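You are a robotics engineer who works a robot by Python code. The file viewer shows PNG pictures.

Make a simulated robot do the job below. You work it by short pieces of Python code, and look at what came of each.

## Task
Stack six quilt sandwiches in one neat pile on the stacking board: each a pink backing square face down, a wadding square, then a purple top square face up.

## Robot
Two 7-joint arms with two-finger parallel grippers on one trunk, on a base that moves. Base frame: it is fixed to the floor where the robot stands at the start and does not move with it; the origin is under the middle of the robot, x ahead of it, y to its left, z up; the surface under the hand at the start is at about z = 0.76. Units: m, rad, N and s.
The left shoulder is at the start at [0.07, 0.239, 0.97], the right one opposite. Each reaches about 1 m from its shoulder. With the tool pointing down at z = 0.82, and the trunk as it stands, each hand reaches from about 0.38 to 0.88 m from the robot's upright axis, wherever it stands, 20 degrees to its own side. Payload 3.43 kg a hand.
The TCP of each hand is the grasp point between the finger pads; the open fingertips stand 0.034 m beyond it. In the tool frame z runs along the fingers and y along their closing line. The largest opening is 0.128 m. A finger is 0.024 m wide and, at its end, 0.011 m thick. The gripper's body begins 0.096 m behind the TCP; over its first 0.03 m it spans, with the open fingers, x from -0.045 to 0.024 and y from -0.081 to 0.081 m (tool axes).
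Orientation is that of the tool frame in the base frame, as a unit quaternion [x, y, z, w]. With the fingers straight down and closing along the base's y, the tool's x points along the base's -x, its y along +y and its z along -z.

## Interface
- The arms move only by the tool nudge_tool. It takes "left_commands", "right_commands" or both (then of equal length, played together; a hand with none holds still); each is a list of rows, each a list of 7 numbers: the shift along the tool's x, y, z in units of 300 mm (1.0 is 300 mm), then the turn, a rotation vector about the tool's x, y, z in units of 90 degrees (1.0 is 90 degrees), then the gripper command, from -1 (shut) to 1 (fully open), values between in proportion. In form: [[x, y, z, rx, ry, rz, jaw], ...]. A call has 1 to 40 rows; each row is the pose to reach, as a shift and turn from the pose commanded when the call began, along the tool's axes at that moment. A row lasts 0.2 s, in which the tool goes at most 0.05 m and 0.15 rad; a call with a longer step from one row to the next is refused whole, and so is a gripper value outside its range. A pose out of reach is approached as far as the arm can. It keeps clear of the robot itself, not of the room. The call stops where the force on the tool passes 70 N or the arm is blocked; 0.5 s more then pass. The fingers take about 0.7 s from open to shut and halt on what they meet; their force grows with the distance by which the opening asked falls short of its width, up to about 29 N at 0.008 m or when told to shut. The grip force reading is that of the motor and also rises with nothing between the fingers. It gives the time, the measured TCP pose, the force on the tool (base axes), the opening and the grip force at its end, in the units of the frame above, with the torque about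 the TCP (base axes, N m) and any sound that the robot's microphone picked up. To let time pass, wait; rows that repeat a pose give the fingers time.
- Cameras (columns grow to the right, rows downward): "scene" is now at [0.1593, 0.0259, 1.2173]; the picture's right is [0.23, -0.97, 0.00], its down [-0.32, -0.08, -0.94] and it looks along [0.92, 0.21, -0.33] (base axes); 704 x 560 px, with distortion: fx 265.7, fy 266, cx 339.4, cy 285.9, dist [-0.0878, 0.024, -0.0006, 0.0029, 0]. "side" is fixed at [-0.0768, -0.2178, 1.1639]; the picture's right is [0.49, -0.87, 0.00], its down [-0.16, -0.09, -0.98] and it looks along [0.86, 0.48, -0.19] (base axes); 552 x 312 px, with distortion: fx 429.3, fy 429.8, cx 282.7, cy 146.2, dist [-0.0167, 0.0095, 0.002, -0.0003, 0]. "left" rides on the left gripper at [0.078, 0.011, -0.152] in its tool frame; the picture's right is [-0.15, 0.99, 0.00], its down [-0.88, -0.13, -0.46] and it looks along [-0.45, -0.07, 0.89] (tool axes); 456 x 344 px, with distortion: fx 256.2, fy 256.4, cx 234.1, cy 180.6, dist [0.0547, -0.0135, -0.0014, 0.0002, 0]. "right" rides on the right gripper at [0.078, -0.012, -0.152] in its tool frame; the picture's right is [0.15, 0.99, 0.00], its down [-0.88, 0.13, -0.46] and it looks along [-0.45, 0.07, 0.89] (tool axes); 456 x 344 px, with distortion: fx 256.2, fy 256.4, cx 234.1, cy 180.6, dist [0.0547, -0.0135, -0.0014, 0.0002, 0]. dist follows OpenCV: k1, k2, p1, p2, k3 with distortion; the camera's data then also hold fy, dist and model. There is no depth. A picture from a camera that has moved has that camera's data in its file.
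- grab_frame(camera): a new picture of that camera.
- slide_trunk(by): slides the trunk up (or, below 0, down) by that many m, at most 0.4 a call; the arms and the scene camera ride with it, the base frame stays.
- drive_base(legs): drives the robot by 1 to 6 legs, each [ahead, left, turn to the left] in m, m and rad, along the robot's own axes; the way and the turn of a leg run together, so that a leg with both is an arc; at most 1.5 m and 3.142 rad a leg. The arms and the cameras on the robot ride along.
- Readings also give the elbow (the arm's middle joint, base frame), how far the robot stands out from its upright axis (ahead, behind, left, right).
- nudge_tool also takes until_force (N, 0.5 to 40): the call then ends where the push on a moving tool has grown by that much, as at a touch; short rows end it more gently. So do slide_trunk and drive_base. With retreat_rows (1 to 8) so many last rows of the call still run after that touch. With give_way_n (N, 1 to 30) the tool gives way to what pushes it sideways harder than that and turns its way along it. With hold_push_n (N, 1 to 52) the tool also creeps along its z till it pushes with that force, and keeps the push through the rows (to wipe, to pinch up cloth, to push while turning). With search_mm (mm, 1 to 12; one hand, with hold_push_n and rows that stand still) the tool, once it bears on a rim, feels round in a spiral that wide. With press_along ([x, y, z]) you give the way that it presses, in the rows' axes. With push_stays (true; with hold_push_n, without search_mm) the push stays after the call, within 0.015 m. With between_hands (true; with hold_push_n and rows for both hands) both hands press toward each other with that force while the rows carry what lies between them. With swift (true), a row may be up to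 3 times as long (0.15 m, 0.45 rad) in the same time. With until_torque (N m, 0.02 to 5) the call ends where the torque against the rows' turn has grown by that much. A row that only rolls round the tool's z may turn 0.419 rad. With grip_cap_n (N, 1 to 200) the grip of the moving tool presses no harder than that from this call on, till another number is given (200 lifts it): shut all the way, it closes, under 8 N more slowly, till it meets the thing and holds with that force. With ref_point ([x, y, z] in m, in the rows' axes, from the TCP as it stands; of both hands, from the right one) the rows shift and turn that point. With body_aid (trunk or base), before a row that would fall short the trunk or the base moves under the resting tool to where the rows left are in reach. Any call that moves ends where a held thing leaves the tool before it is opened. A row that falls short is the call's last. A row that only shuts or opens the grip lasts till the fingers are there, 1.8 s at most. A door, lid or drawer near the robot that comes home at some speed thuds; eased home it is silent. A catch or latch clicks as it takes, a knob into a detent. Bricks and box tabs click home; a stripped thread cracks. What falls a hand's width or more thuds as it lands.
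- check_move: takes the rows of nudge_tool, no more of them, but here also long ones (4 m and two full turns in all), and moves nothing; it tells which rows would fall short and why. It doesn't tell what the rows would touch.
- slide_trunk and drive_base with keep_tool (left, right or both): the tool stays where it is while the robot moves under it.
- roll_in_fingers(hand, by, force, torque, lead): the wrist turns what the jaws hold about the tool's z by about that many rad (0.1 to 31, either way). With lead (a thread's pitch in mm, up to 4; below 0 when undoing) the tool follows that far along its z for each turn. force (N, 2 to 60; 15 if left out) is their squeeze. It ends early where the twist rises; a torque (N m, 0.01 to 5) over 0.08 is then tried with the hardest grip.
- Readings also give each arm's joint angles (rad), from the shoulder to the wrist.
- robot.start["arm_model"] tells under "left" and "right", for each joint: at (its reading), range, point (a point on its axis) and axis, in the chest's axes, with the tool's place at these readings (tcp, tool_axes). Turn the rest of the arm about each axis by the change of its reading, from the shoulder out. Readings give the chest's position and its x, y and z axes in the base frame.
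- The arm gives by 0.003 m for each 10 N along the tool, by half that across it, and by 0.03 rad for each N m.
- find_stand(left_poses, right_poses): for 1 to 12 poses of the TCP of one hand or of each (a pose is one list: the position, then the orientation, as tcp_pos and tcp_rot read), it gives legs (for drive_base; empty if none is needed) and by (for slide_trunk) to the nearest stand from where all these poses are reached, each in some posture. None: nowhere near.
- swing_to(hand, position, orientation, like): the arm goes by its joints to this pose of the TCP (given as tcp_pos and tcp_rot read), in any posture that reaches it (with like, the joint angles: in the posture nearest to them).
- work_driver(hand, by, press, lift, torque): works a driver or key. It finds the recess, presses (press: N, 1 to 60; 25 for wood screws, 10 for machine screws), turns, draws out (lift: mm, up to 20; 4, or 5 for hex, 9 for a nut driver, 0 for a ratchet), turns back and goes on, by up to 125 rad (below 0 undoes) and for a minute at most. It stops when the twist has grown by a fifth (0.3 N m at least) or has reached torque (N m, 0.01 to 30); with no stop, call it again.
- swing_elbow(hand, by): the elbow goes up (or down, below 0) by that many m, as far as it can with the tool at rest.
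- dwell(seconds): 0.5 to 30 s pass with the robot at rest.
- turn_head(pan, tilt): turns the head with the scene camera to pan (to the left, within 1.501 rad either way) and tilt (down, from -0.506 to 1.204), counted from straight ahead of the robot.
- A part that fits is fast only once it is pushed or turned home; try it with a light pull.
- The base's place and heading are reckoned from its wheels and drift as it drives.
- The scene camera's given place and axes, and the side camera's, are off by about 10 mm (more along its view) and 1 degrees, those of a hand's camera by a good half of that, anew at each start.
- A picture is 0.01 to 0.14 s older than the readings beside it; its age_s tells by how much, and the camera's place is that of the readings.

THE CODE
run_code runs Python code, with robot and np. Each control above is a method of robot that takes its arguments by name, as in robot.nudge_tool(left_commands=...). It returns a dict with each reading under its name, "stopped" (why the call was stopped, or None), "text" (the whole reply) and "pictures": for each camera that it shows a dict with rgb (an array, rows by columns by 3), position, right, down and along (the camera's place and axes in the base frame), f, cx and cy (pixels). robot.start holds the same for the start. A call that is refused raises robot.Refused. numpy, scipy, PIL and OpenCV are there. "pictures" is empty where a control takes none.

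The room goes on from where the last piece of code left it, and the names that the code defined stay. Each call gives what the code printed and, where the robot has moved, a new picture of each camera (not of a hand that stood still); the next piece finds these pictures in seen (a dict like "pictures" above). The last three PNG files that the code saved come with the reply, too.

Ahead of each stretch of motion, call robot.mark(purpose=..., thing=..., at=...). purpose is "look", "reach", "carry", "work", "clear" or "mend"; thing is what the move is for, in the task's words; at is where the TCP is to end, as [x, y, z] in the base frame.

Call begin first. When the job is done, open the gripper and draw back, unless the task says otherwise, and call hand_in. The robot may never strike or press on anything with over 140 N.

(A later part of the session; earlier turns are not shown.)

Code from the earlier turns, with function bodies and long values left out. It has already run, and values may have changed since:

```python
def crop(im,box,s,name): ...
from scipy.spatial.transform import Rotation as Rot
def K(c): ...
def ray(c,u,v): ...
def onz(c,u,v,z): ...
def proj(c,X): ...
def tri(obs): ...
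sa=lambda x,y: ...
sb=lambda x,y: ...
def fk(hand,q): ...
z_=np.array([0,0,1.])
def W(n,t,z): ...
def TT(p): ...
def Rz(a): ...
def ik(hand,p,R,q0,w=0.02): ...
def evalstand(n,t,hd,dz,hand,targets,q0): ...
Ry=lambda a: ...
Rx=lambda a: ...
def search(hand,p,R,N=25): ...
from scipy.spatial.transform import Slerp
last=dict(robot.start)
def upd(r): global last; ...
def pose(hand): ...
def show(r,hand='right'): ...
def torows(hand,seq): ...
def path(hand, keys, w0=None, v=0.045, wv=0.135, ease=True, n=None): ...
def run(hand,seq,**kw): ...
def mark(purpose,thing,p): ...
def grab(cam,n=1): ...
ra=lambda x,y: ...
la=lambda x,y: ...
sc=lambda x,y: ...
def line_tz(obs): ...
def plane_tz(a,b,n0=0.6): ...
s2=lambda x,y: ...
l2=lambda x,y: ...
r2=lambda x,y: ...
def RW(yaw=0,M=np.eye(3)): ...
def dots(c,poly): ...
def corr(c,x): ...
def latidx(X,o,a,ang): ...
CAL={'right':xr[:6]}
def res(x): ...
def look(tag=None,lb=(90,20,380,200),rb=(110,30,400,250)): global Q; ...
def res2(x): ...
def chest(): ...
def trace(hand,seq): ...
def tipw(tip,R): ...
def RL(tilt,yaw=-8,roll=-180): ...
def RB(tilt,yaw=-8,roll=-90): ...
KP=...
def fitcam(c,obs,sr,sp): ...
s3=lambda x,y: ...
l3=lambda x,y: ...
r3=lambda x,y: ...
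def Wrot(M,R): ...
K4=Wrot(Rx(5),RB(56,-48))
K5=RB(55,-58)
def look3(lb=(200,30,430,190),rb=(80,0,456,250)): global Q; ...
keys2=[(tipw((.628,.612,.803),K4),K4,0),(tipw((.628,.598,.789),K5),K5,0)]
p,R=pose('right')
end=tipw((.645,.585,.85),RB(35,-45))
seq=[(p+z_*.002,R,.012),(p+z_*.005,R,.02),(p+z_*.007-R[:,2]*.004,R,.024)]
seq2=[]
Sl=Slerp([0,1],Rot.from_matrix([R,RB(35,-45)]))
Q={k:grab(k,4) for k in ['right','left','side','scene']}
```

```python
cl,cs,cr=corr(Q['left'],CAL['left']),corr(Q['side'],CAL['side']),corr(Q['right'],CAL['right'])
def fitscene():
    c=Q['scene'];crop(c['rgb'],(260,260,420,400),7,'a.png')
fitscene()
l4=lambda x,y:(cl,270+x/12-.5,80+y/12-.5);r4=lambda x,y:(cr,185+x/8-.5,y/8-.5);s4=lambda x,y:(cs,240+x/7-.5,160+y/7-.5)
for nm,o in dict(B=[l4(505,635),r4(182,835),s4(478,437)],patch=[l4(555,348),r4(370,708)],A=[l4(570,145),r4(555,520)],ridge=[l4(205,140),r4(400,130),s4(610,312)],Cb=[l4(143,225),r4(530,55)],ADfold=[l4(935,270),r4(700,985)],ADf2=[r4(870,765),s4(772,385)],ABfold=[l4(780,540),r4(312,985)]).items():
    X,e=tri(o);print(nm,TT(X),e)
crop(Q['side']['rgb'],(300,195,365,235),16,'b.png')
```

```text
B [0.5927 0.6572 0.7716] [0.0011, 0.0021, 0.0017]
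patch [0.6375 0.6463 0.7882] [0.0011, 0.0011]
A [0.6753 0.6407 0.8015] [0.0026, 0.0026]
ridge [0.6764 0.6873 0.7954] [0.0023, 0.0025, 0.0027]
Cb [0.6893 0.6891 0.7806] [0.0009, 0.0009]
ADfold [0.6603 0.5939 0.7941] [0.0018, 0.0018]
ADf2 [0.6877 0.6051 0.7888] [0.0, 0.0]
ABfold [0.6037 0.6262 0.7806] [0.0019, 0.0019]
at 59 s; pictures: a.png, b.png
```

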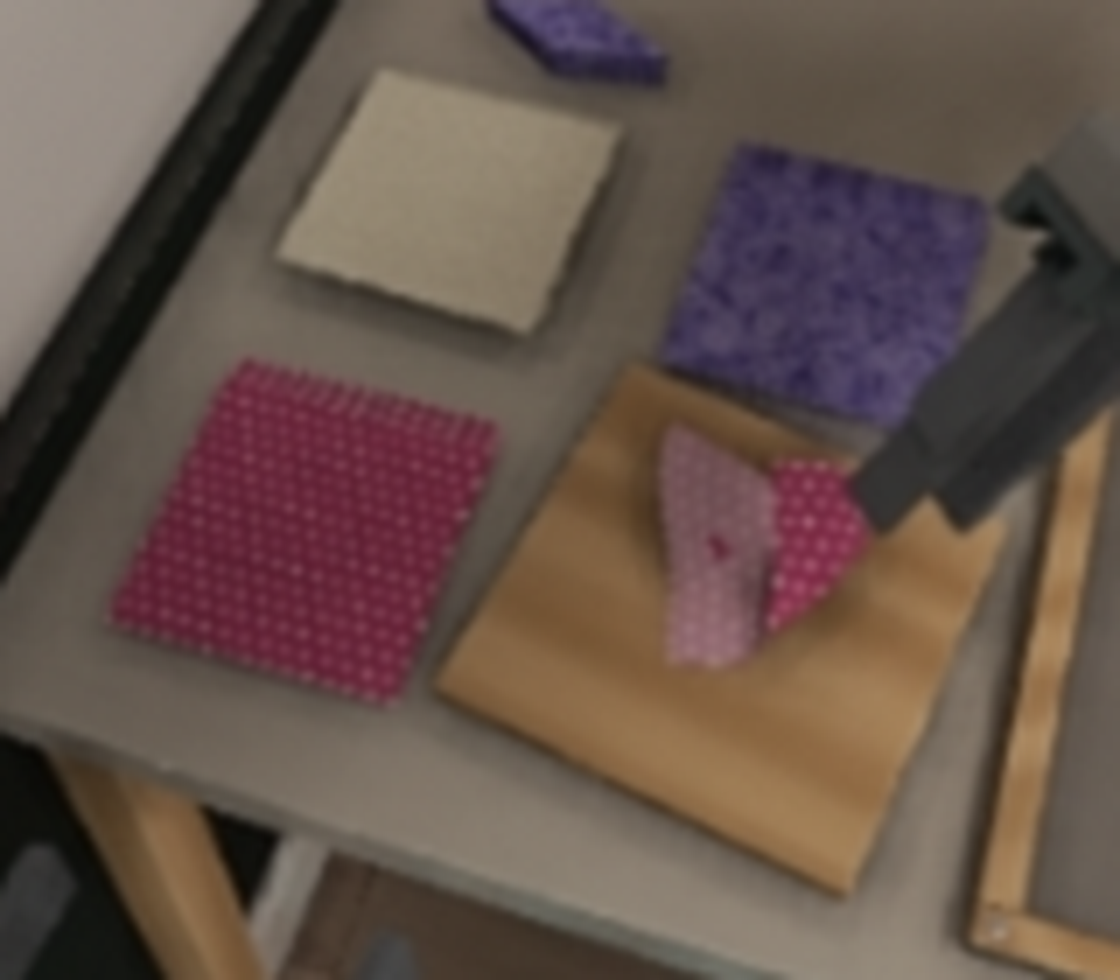

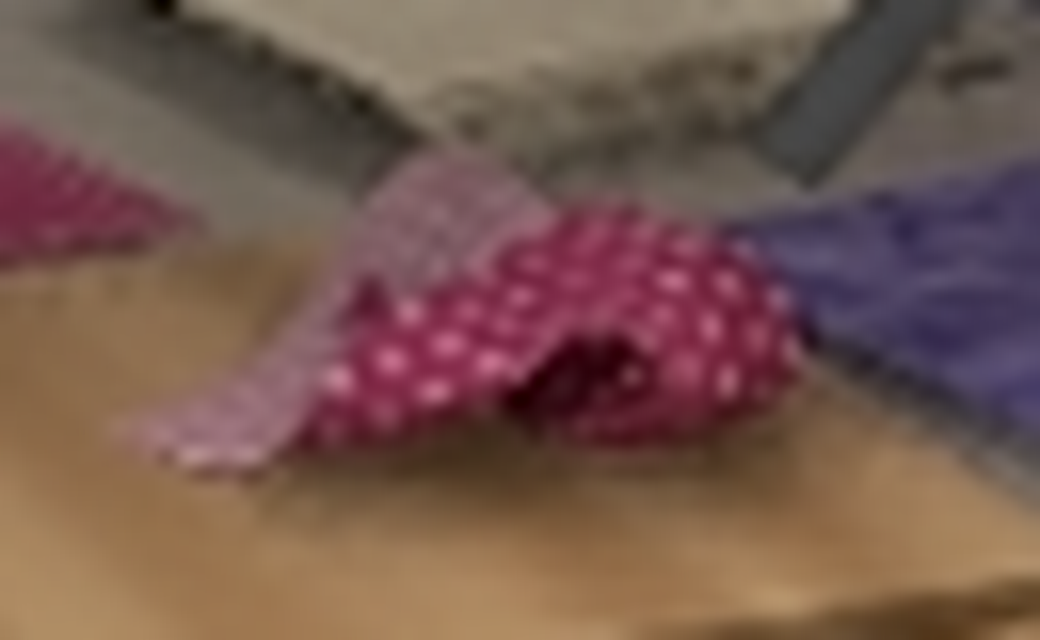

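```python
s5=lambda x,y:(260+x/7-.5,260+y/7-.5)
obsS=[(KP['bNL'],s5(437,685)),(KP['bFL'],s5(633,365)),(KP['bFR'],s5(1005,525)),(KP['bNR'],s5(845,890)),(KP['pFL'],s5(245,358)),((.5927,.6572,.7716),s5(668,662))]
CAL['scene']=fitcam(Q['scene'],obsS,.02,.012)
csc=corr(Q['scene'],CAL['scene'])
X,e=tri([(cl,865/5-.5,262/5-.5),(cs,340+157/6-.5,90+541/6-.5)]);print('foot',TT(X),e)
crop(Q['scene']['rgb'],(300,180,400,260),10,'a.png')
for nm,o in dict(wNL=[(cl,*la(267,208)[1:]),(cs,*s4(437,213)),(csc,*s5(277,257))],wNR=[(cl,*la(637,255)[1:]),(cs,*s4(618,285)),(csc,*s5(527,333))],wFL=[(cl,*la(340,116)[1:]),(cs,*s4(665,174)),(csc,*s5(380,70))],wFR=[(cl,*la(636,150)[1:]),(csc,*s5(622,122))],pFL=[(cl,*la(754,184)[1:]),(csc,*s5(740,143))]).items():
    X,e=tri(o);print(nm,TT(X),e)
```

```text
[-0.012  -0.002   0.0028 -0.0019  0.0024  0.0036] [-0.4  0.1 -0.1  0.4  0.   0.4 -0.1  0.1  0.1  0.3  0.4 -1.2]
foot [1.0062 0.93   0.7578] [0.0017, 0.0017]
Traceback (most recent call last):
  File "code40", line 9, in <module>
    X,e=tri(o);print(nm,TT(X),e)
        ~~~^^^
  File "code2", line 17, in tri
    for c,u,v in obs:
        ^^^^^
ValueError: too many values to unpack (expected 3)
at 59 s; pictures: a.png
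```

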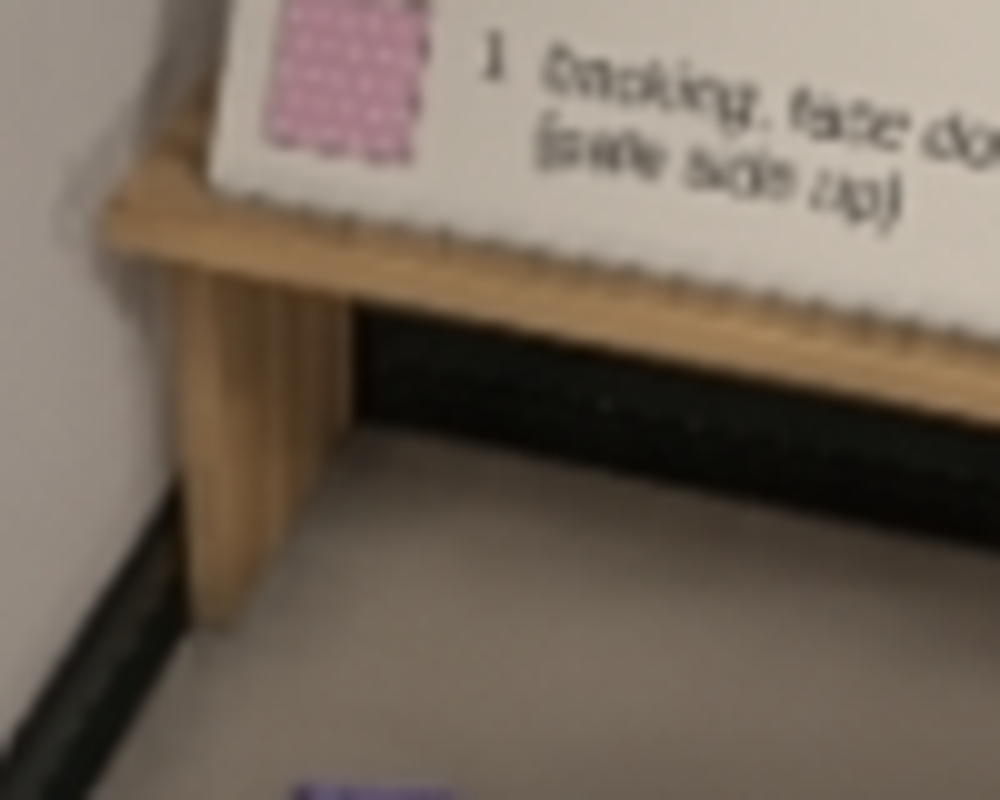

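```python
d=TT(ray(csc,300+11,180+25));p_=TT(csc['position']);print('shelf bottom',p_+d*(0.99-p_[0])/d[0])
for nm,o in dict(wNL=[(cl,*la(267,208)[1:]),s4(437,213),(csc,*s5(277,257))],wNR=[(cl,*la(637,255)[1:]),s4(618,285),(csc,*s5(527,333))],wFL=[(cl,*la(340,116)[1:]),s4(665,174),(csc,*s5(380,70))],wFR=[(cl,*la(636,150)[1:]),(csc,*s5(622,122))],pFL=[(cl,*la(754,184)[1:]),(csc,*s5(740,143))]).items():
    X,e=tri(o);print(nm,TT(X),e)
Rg=RB(62,-18,-270);Rm=RB(45,-30,-180)
keys=[(tipw((.685,.595,.845),Rm),Rm,.032),(tipw((.702,.610,.805),Rg),Rg,.026)]
seq=path('right',keys);trace('right',seq);ck=robot.check_move(right_commands=torows('right',seq))['text'];print(ck)
if 'every row' in ck:
    mark('mend','pink backing square',keys[-1][0]);r=run('right',seq);look3(rb=(100,40,400,250))
```

```text
shelf bottom [0.99   0.9513 0.9479]
wNL [0.7209 0.8918 0.7764] [0.0013, 0.0022, 0.0018]
wNR [0.7256 0.7639 0.774 ] [0.0019, 0.0036, 0.0042]
wFL [0.8476 0.8918 0.776 ] [0.0033, 0.0042, 0.0044]
wFR [0.8605 0.7647 0.7735] [0.0021, 0.0021]
pFL [0.8794 0.7082 0.7593] [0.0012, 0.0012]
0 0.0 [ 0.96  1.38 -1.48  2.04 -1.31  0.85  0.48] elb [0.72 0.17 1.21] wr [0.76 0.48 1.07]
3 0.0 [ 1.    1.33 -1.49  1.94 -1.2   0.95  0.77] elb [0.72 0.19 1.2 ] wr [0.79 0.49 1.07]
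6 0.0 [ 1.02  1.29 -1.5   1.83 -1.09  1.03  1.04] elb [0.73 0.2  1.2 ] wr [0.82 0.5  1.06]
9 0.0 [ 1.03  1.26 -1.53  1.73 -0.97  1.08  1.31] elb [0.74 0.22 1.19] wr [0.84 0.5  1.04]
12 0.0 [ 1.06  1.2  -1.57  1.62 -0.9   1.17  1.61] elb [0.74 0.24 1.18] wr [0.87 0.51 1.03]
15 0.0 [ 1.08  1.13 -1.62  1.48 -0.82  1.28  1.9 ] elb [0.75 0.27 1.17] wr [0.89 0.53 1.01]
18 0.0 [ 1.08  1.05 -1.67  1.32 -0.71  1.38  2.16] elb [0.76 0.3  1.16] wr [0.91 0.54 0.97]
21 0.0 [ 1.06  0.97 -1.72  1.16 -0.59  1.46  2.42] elb [0.76 0.32 1.14] wr [0.93 0.54 0.94]
22 0.0 [ 1.06  0.96 -1.72  1.13 -0.58  1.47  2.46] elb [0.76 0.33 1.13] wr [0.93 0.54 0.93]
every row is in reach
right t=63.7 ntz [0.7295 0.6003 0.8209] rot [53.4 38.6 64.6] F [-1.1  0.4 -0.5] w 0.0262 gf 0.1 elb [0.76 0.32 1.14] q [ 1.07  0.98 -1.75  1.15 -0.56  1.46  2.45] stop None
at 64 s; pictures: scene, right, side, a.png, b.png, c.png
```

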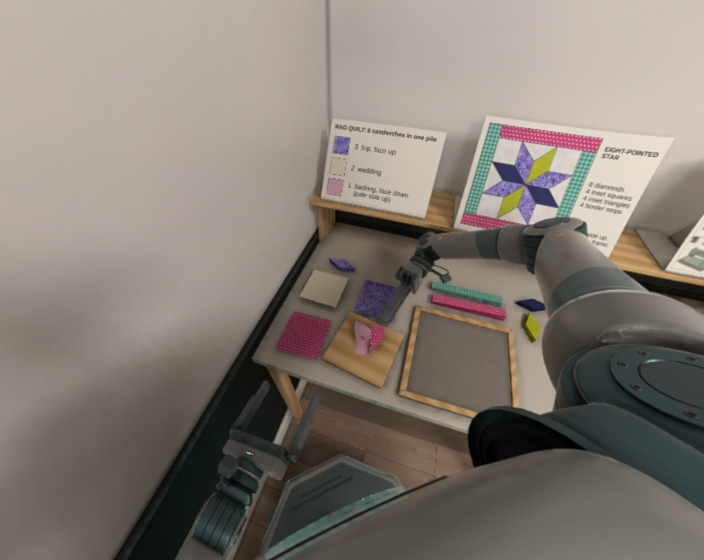

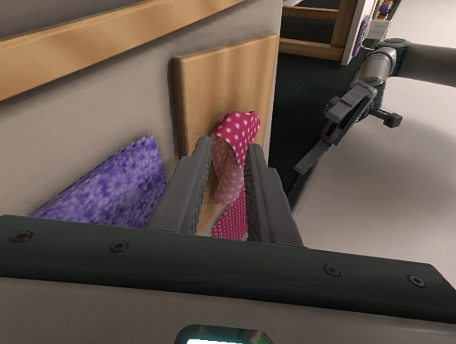

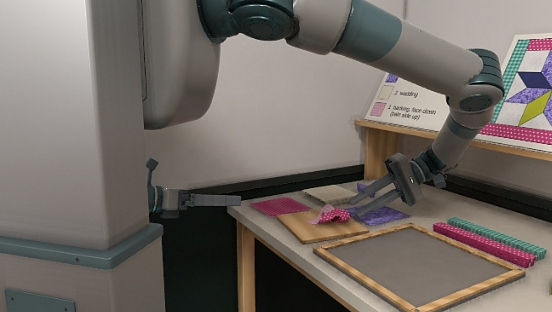

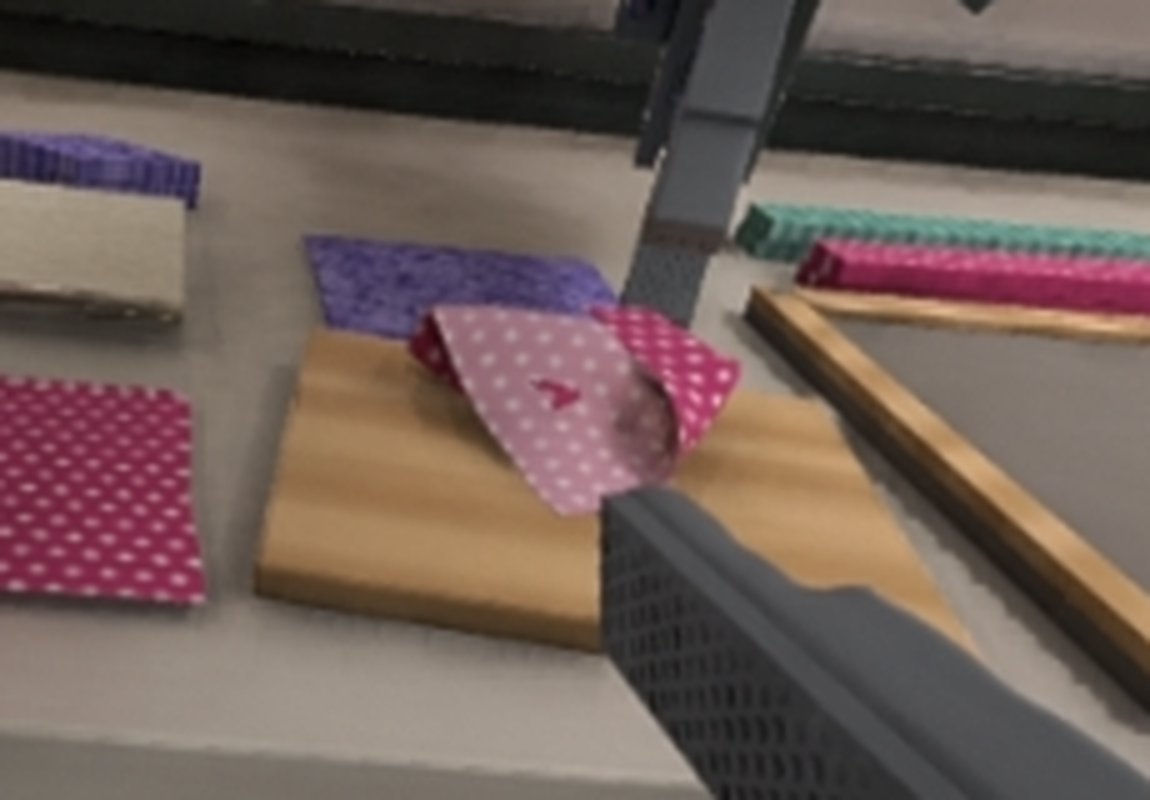

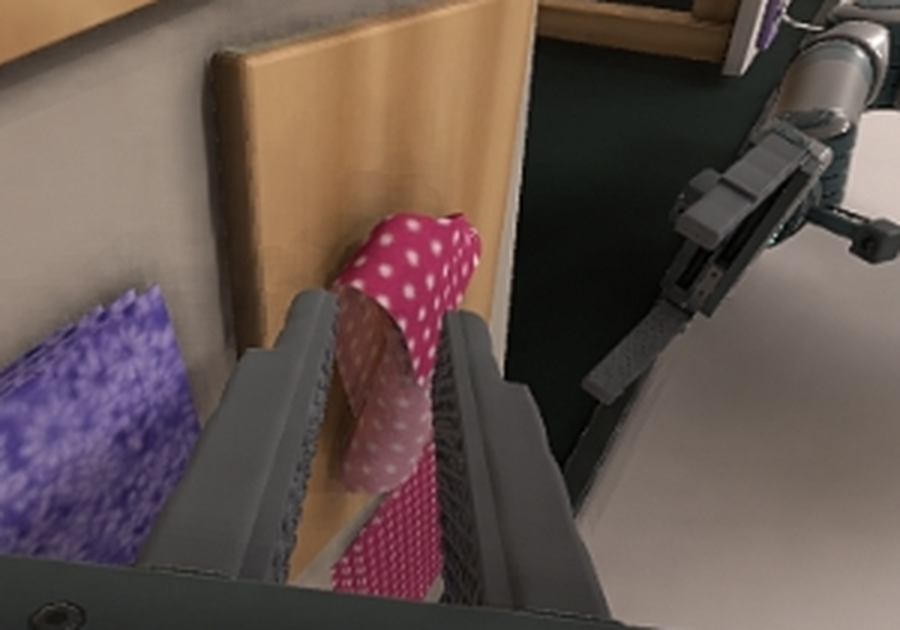

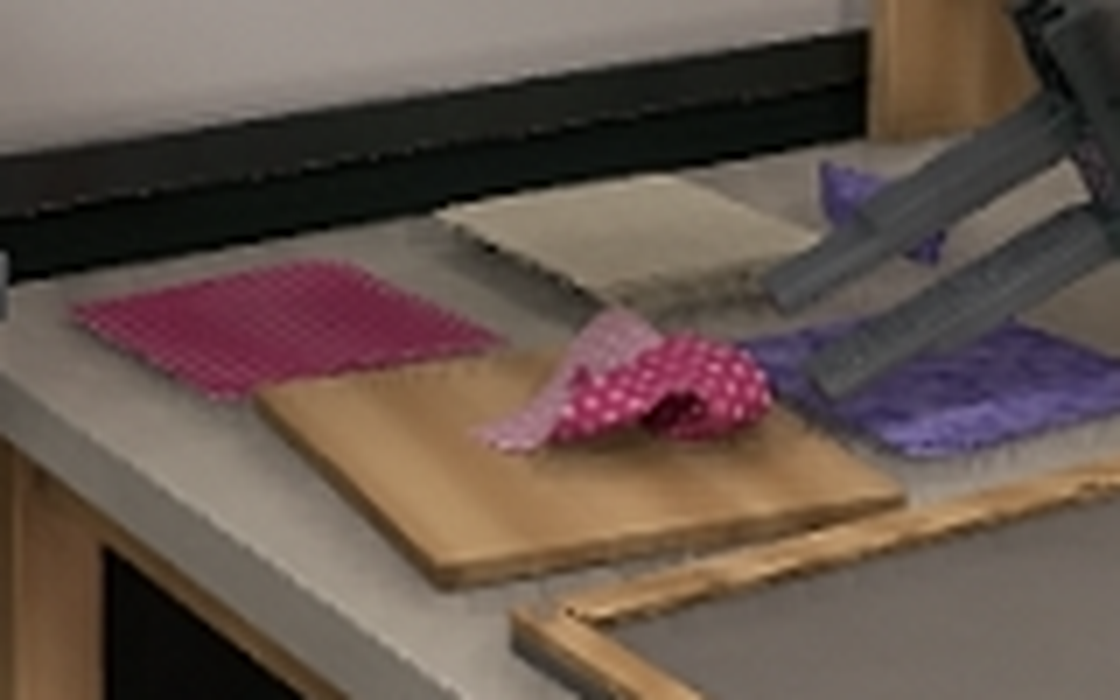

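```python
cr=corr(Q['right'],CAL['right'])
X,e=tri([(cr,100+418/3-.5,40+383/3-.5),l4(570,145)]);print(TT(X),e)
p,R=pose('right');print(TT(p+.034*R[:,2]))
keys=[(tipw((.685,.620,.800),Rg),Rg,.026),(tipw((.661,.625,.797),Rg),Rg,.026)]
mark('mend','pink backing square',keys[-1][0])
r=run('right',path('right',keys,v=.02));look3(rb=(100,40,400,250))
```

```text
[0.6794 0.6369 0.7996] [0.0003, 0.0003]
[0.7009 0.6096 0.8049]
right t=65.1 ntz [0.6895 0.6149 0.8136] rot [53.3 38.7 64.6] F [-0.2  0.2  0.5] w 0.0262 gf 0.2 elb [0.76 0.32 1.13] q [ 1.06  0.98 -1.76  1.29 -0.58  1.34  2.51] stop None
at 65 s; pictures: scene, right, side, a.png, b.png, c.png
```

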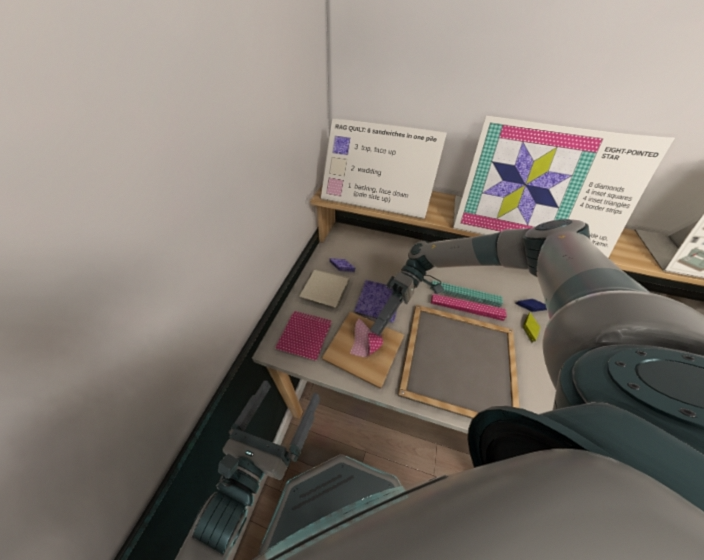

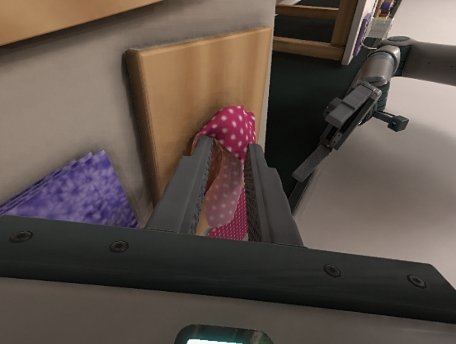

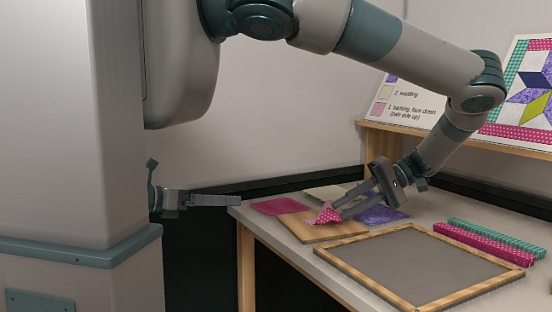

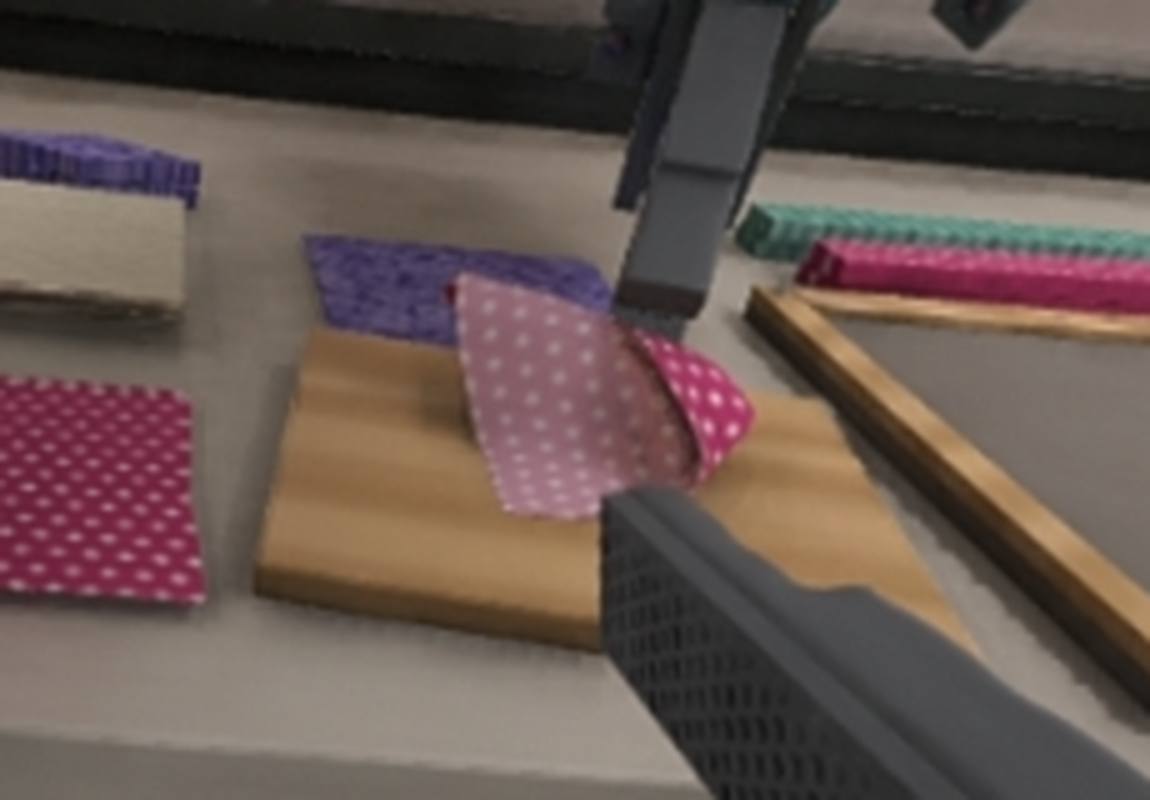

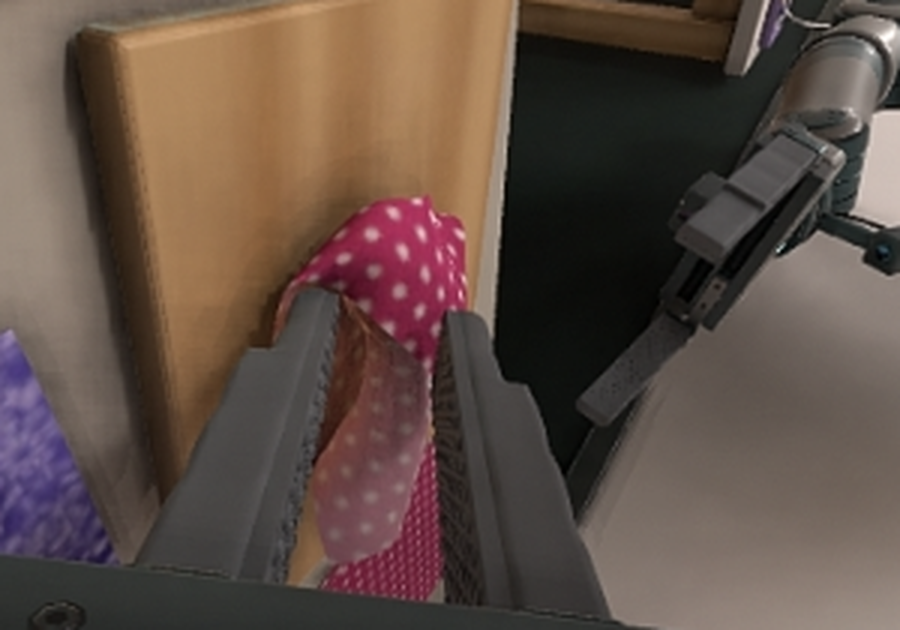

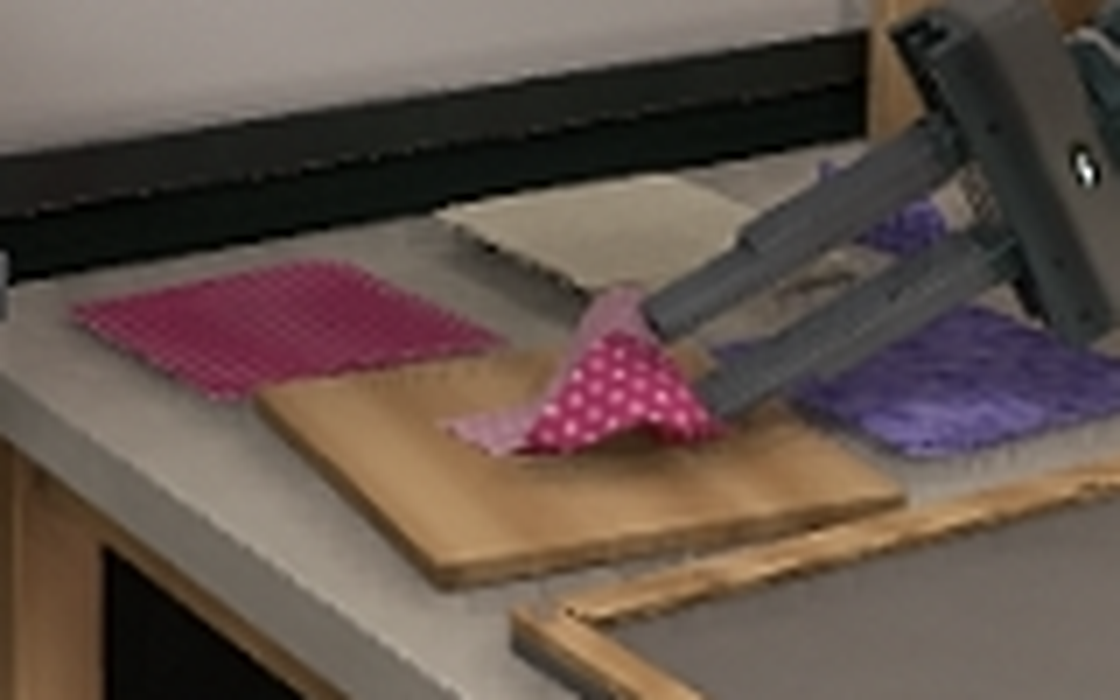

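```python
Q={k:grab(k,4) for k in ['right','left','side','scene']}
crop(Q['left']['rgb'],(275,75,365,140),12,'a.png');crop(Q['right']['rgb'],(175,95,285,240),8,'b.png');crop(Q['scene']['rgb'],(335,305,405,370),14,'c.png')
```

```text
at 65 s; pictures: a.png, b.png, c.png
```

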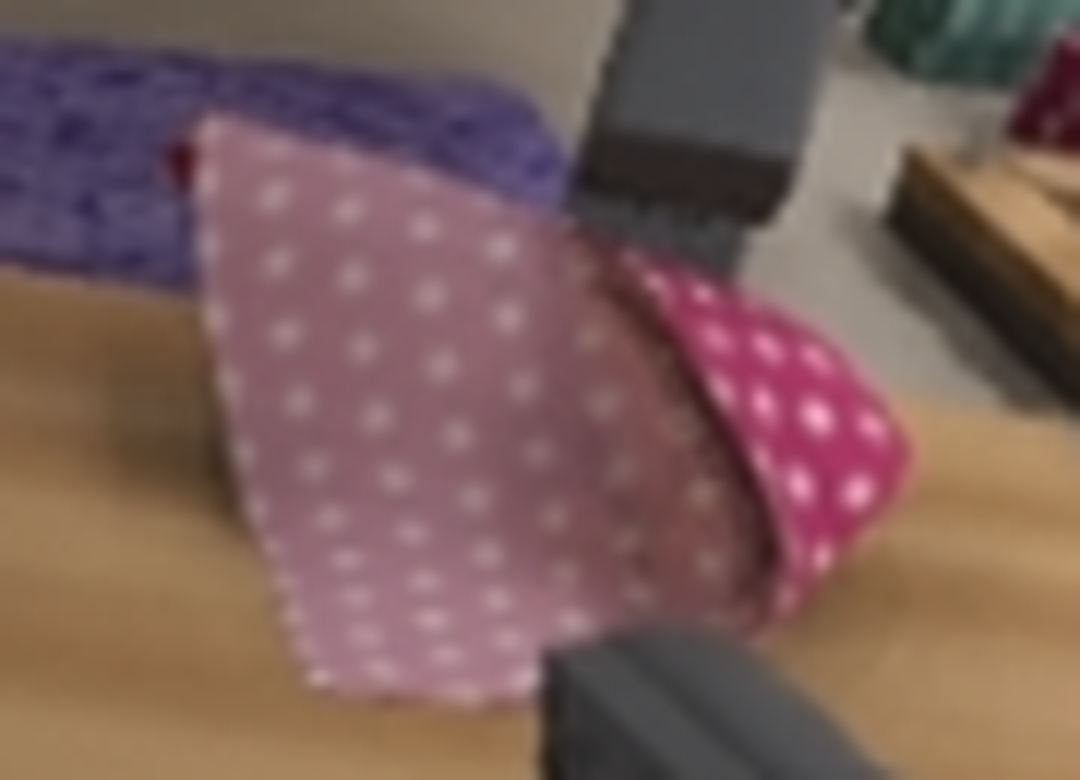

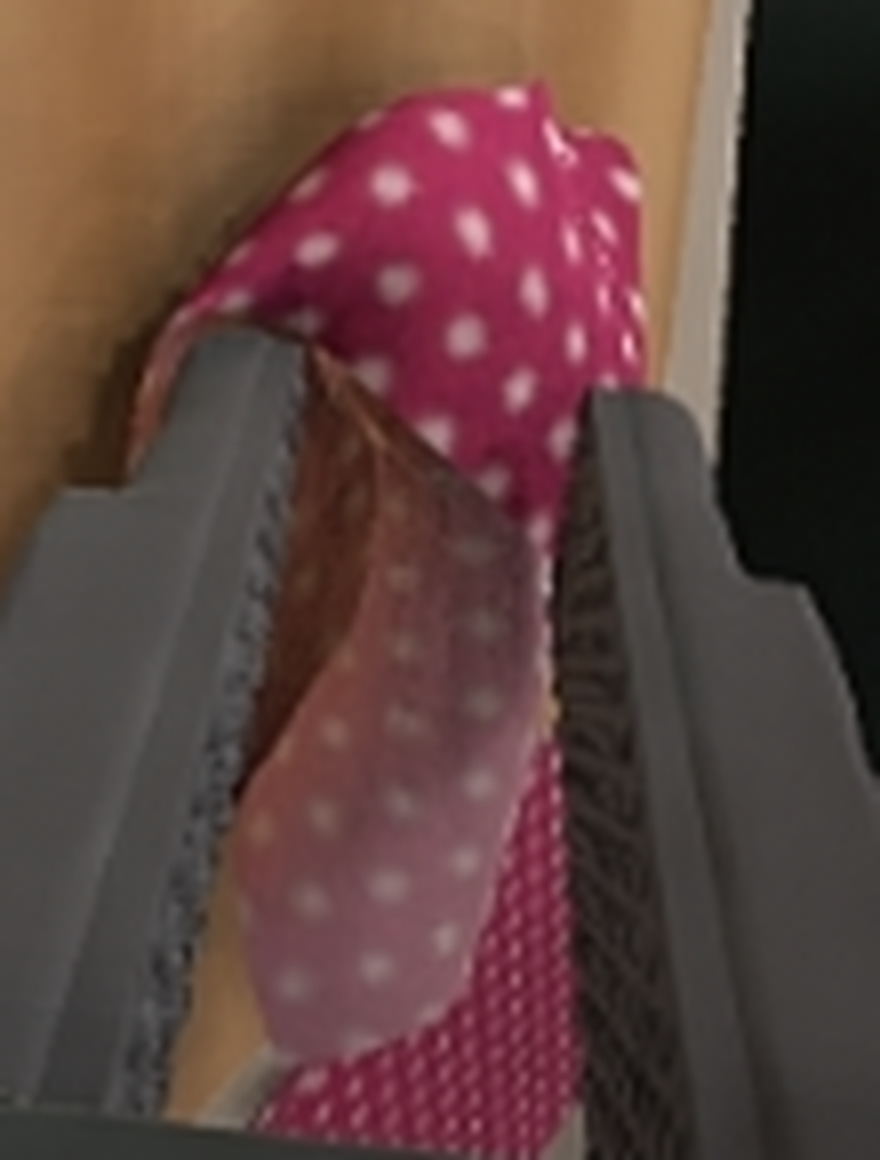

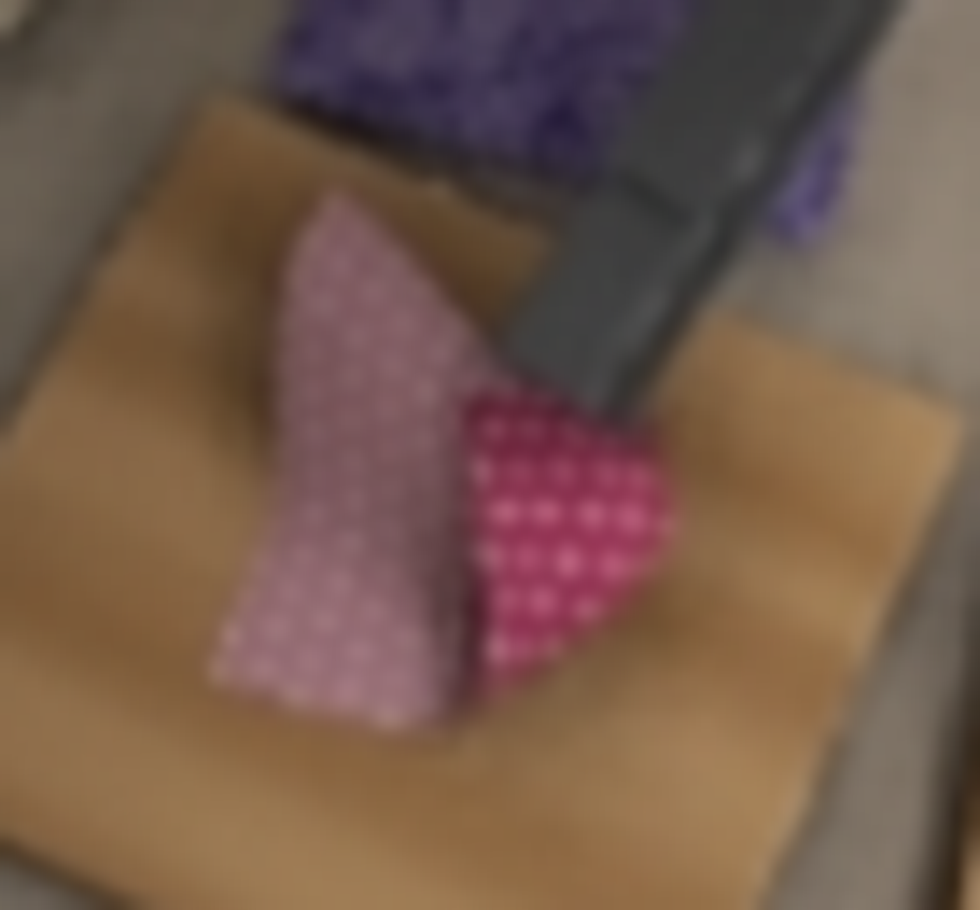

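```python
def cams():
    global cl,cs,cr,csc
    cl,cs,cr=corr(Q['left'],CAL['left']),corr(Q['side'],CAL['side']),corr(Q['right'],CAL['right'])
    if 'scene' in Q: csc=corr(Q['scene'],CAL['scene'])
cams()
L_=lambda x,y:(cl,275+x/12-.5,75+y/12-.5);R_=lambda x,y:(cr,175+x/8-.5,95+y/8-.5);S_=lambda x,y:(csc,335+x/14-.5,305+y/14-.5);D_=lambda x,y:(cs,240+x/7-.5,160+y/7-.5)
p,R=pose('right');print('tip',TT(p+.034*R[:,2]))
for nm,o in dict(A=[L_(575,230),R_(545,555),S_(470,398)],B=[L_(312,690),S_(210,675),D_(438,422)],ridge=[L_(205,118),R_(460,1010),D_(625,287)],C=[L_(168,160),R_(275,1060)],kink=[L_(912,450),R_(540,80),S_(680,515)]).items():
    X,e=tri(o);print(nm,TT(X),R.T@(X-p)-[0,0,.034],e)
```

```text
tip [0.661  0.6242 0.7976]
A [0.6485 0.6382 0.8047] [-0.0095  0.0138  0.0109] [0.0019, 0.0013, 0.0012]
B [0.5872 0.6735 0.7724] [-0.0242  0.0177  0.0872] [0.0003, 0.0004, 0.0005]
ridge [0.6759 0.6805 0.8073] [-0.0582  0.0099 -0.0017] [0.0005, 0.0004, 0.0005]
C [0.6934 0.6788 0.7954] [-0.062  -0.0086 -0.0114] [0.0013, 0.0013]
kink [0.6377 0.5926 0.7928] [0.0372 0.0016 0.0132] [0.0053, 0.0036, 0.0037]
at 65 s; pictures: none, as the robot has not moved
```

```python
p,R=pose('right')
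Rg=RB(22,-28,-90);Rm=RB(40,-20,-190)
keys=[(p+W(.018,-.004,.012),R,.026),(tipw((.685,.65,.85),Rm),Rm,.04),(tipw((.680,.669,.815),Rg),Rg,.05)]
seq=path('right',keys);trace('right',seq)
mark('mend','pink backing square',keys[-1][0]);r=run('right',seq);look3(rb=(100,40,400,250))
```

```text
0 0.0 [ 1.08  0.99 -1.75  1.25 -0.58  1.39  2.5 ] elb [0.76 0.32 1.14] wr [0.91 0.55 0.94]
3 0.0 [ 1.13  1.02 -1.71  1.37 -0.71  1.36  2.27] elb [0.76 0.31 1.16] wr [0.9  0.57 0.98]
6 0.0 [ 1.17  1.05 -1.67  1.48 -0.85  1.32  2.04] elb [0.76 0.31 1.17] wr [0.88 0.58 1.02]
9 0.0 [ 1.18  1.07 -1.62  1.59 -0.97  1.24  1.79] elb [0.76 0.3  1.18] wr [0.86 0.59 1.05]
12 0.0 [ 1.18  1.08 -1.59  1.65 -1.08  1.2   1.52] elb [0.76 0.29 1.18] wr [0.84 0.6  1.06]
15 0.0 [ 1.18  1.06 -1.58  1.69 -1.19  1.22  1.23] elb [0.77 0.3  1.18] wr [0.83 0.62 1.07]
18 0.0 [ 1.18  1.05 -1.57  1.75 -1.3   1.2   0.95] elb [0.77 0.31 1.18] wr [0.81 0.63 1.08]
21 0.0 [ 1.17  1.05 -1.57  1.81 -1.42  1.16  0.67] elb [0.76 0.31 1.18] wr [0.79 0.63 1.07]
24 0.0 [ 1.14  1.06 -1.58  1.86 -1.52  1.09  0.43] elb [0.76 0.3  1.17] wr [0.77 0.62 1.07]
right t=70.7 ntz [0.6916 0.6644 0.847 ] rot [ -13.8   22.5 -116.3] F [-0.  -0.1 -0.9] w 0.0496 gf 0.1 elb [0.76 0.3  1.17] q [ 1.14  1.06 -1.57  1.86 -1.53  1.1   0.42] stop None
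at 71 s; pictures: scene, right, side, a.png, b.png, c.png
```

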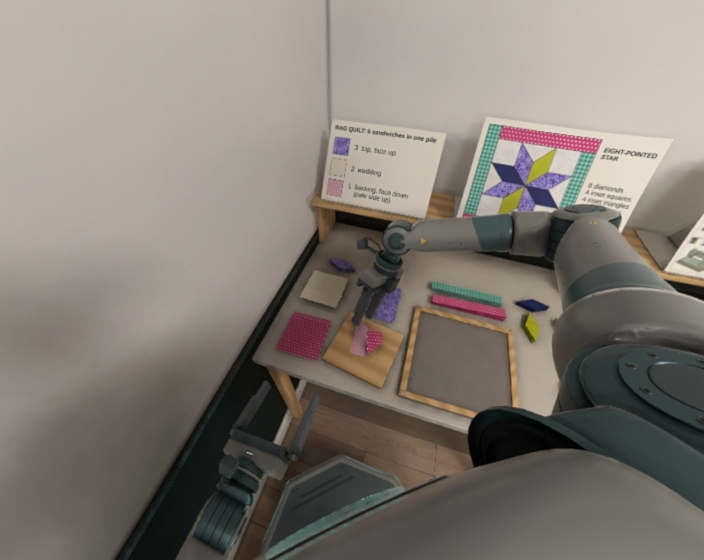

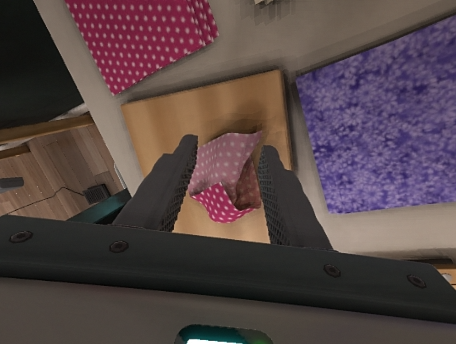

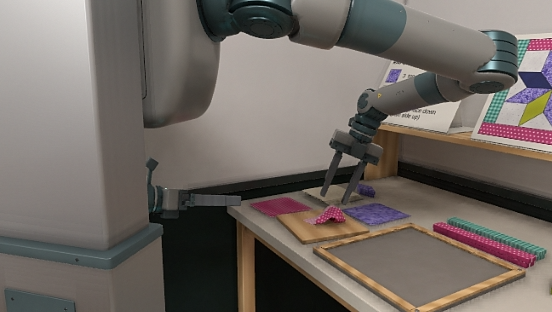

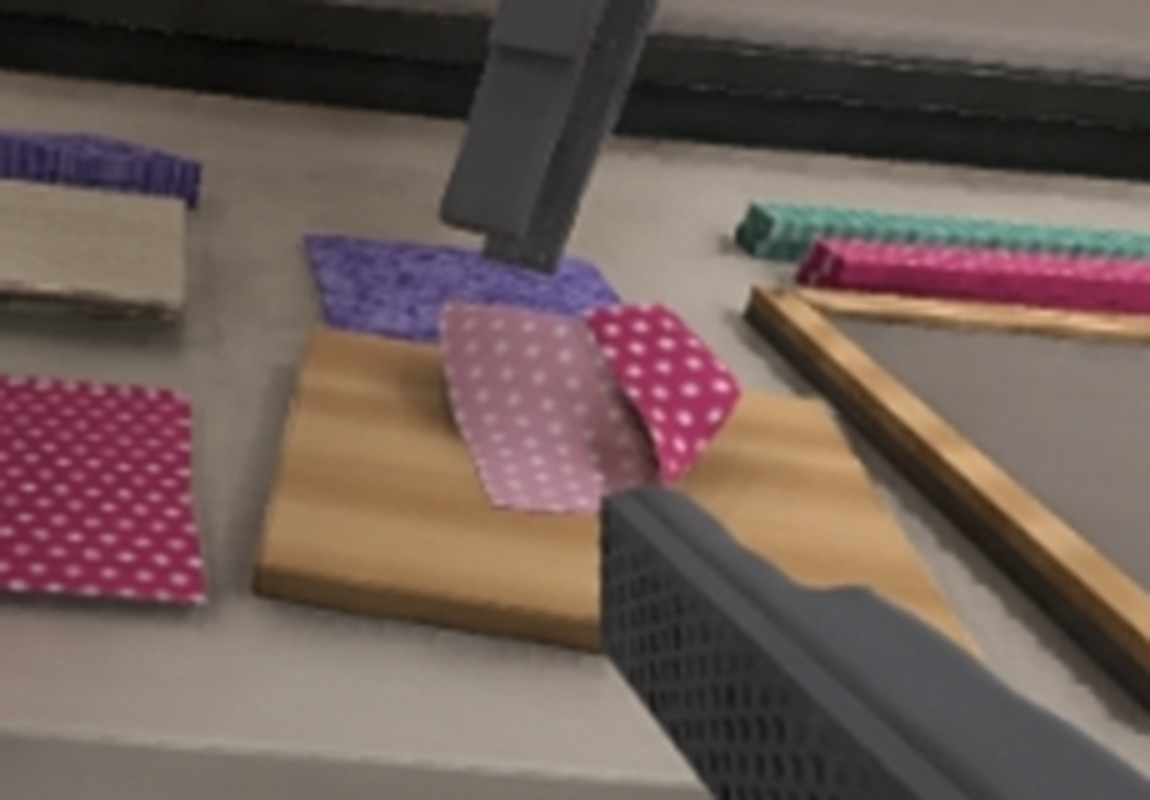

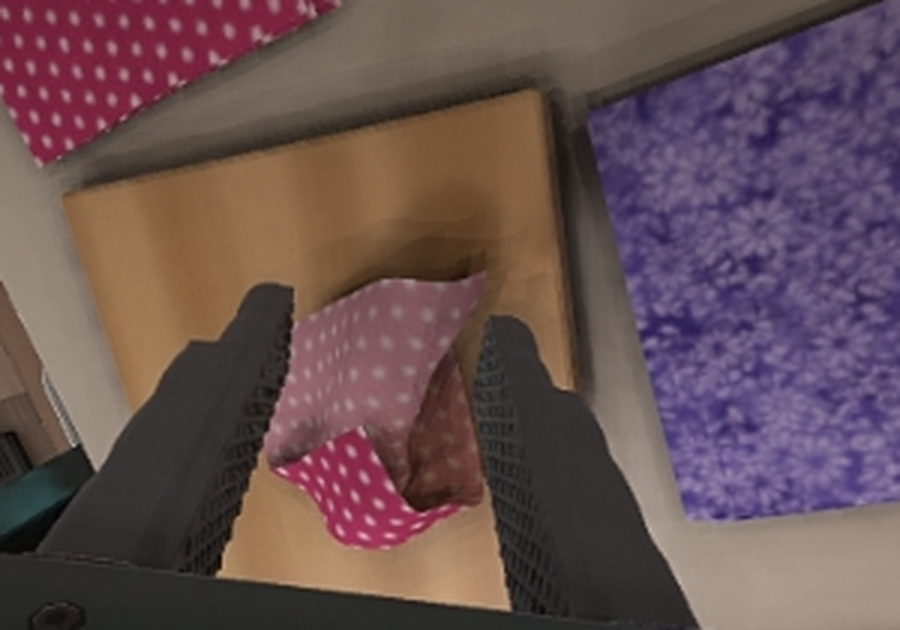

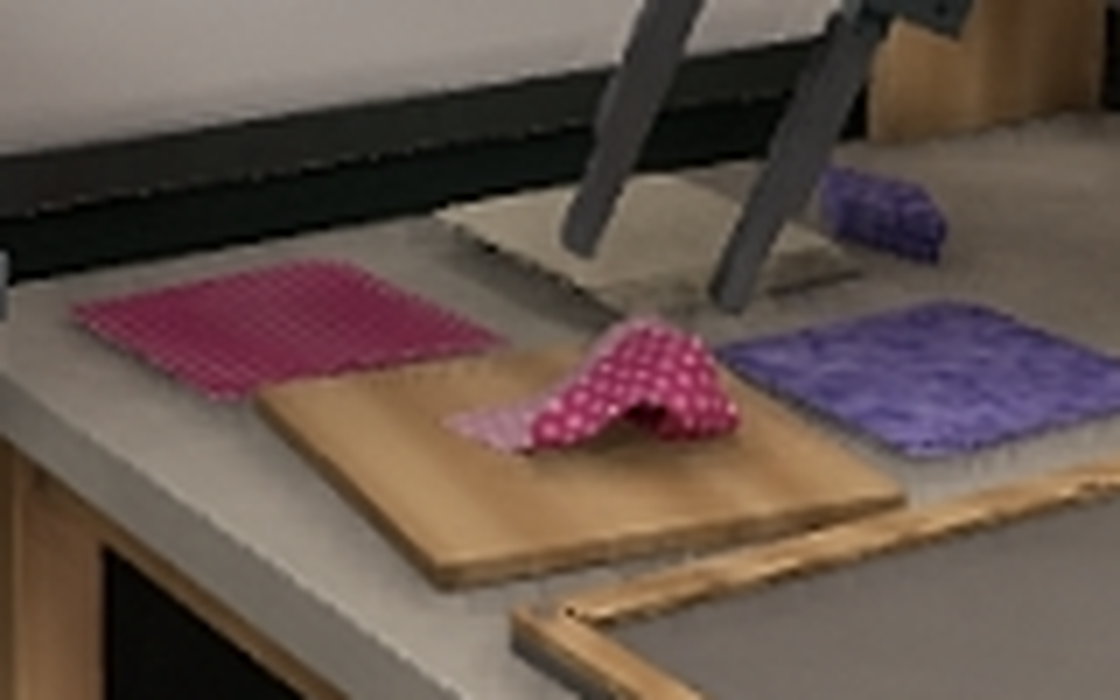

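```python
Q={k:grab(k,4) for k in ['right','left','side','scene']};cams()
crop(Q['left']['rgb'],(275,75,365,140),12,'a.png');crop(Q['right']['rgb'],(175,115,285,240),8,'b.png');crop(Q['scene']['rgb'],(335,305,405,370),14,'c.png')
R_=lambda x,y:(cr,100+x/3-.5,40+y/3-.5);L_=lambda x,y:(cl,200+x/5-.5,30+y/5-.5)
for nm,o in dict(A=[R_(363,426),L_(585,315),D_(643,322)],ridge=[R_(388,278),L_(447,305)],kink=[R_(355,548),L_(740,392)],AD=[R_(412,512),L_(663,305),D_(708,355)],B=[L_(495,507),D_(443,422)]).items():
    X,e=tri(o);print(nm,TT(X),e)
print([TT(onz(*R_(486,272),z)) for z in (.77,.78)],TT(onz(*R_(455,350),.771)),TT(onz(*R_(482,500),.772)))
```

```text
A [0.659  0.6466 0.8048] [0.0027, 0.0025, 0.0014]
ridge [0.6778 0.6846 0.797 ] [0.0028, 0.0028]
kink [0.6327 0.6031 0.7939] [0.0018, 0.0018]
AD [0.6665 0.6181 0.8038] [0.0024, 0.0031, 0.0037]
B [0.5911 0.6757 0.7715] [0.0002, 0.0002]
[array([0.6968, 0.6783, 0.77  ]), array([0.7002, 0.6795, 0.78  ])] [0.6802 0.6577 0.771 ] [0.6735 0.606  0.772 ]
at 71 s; pictures: a.png, b.png, c.png
```

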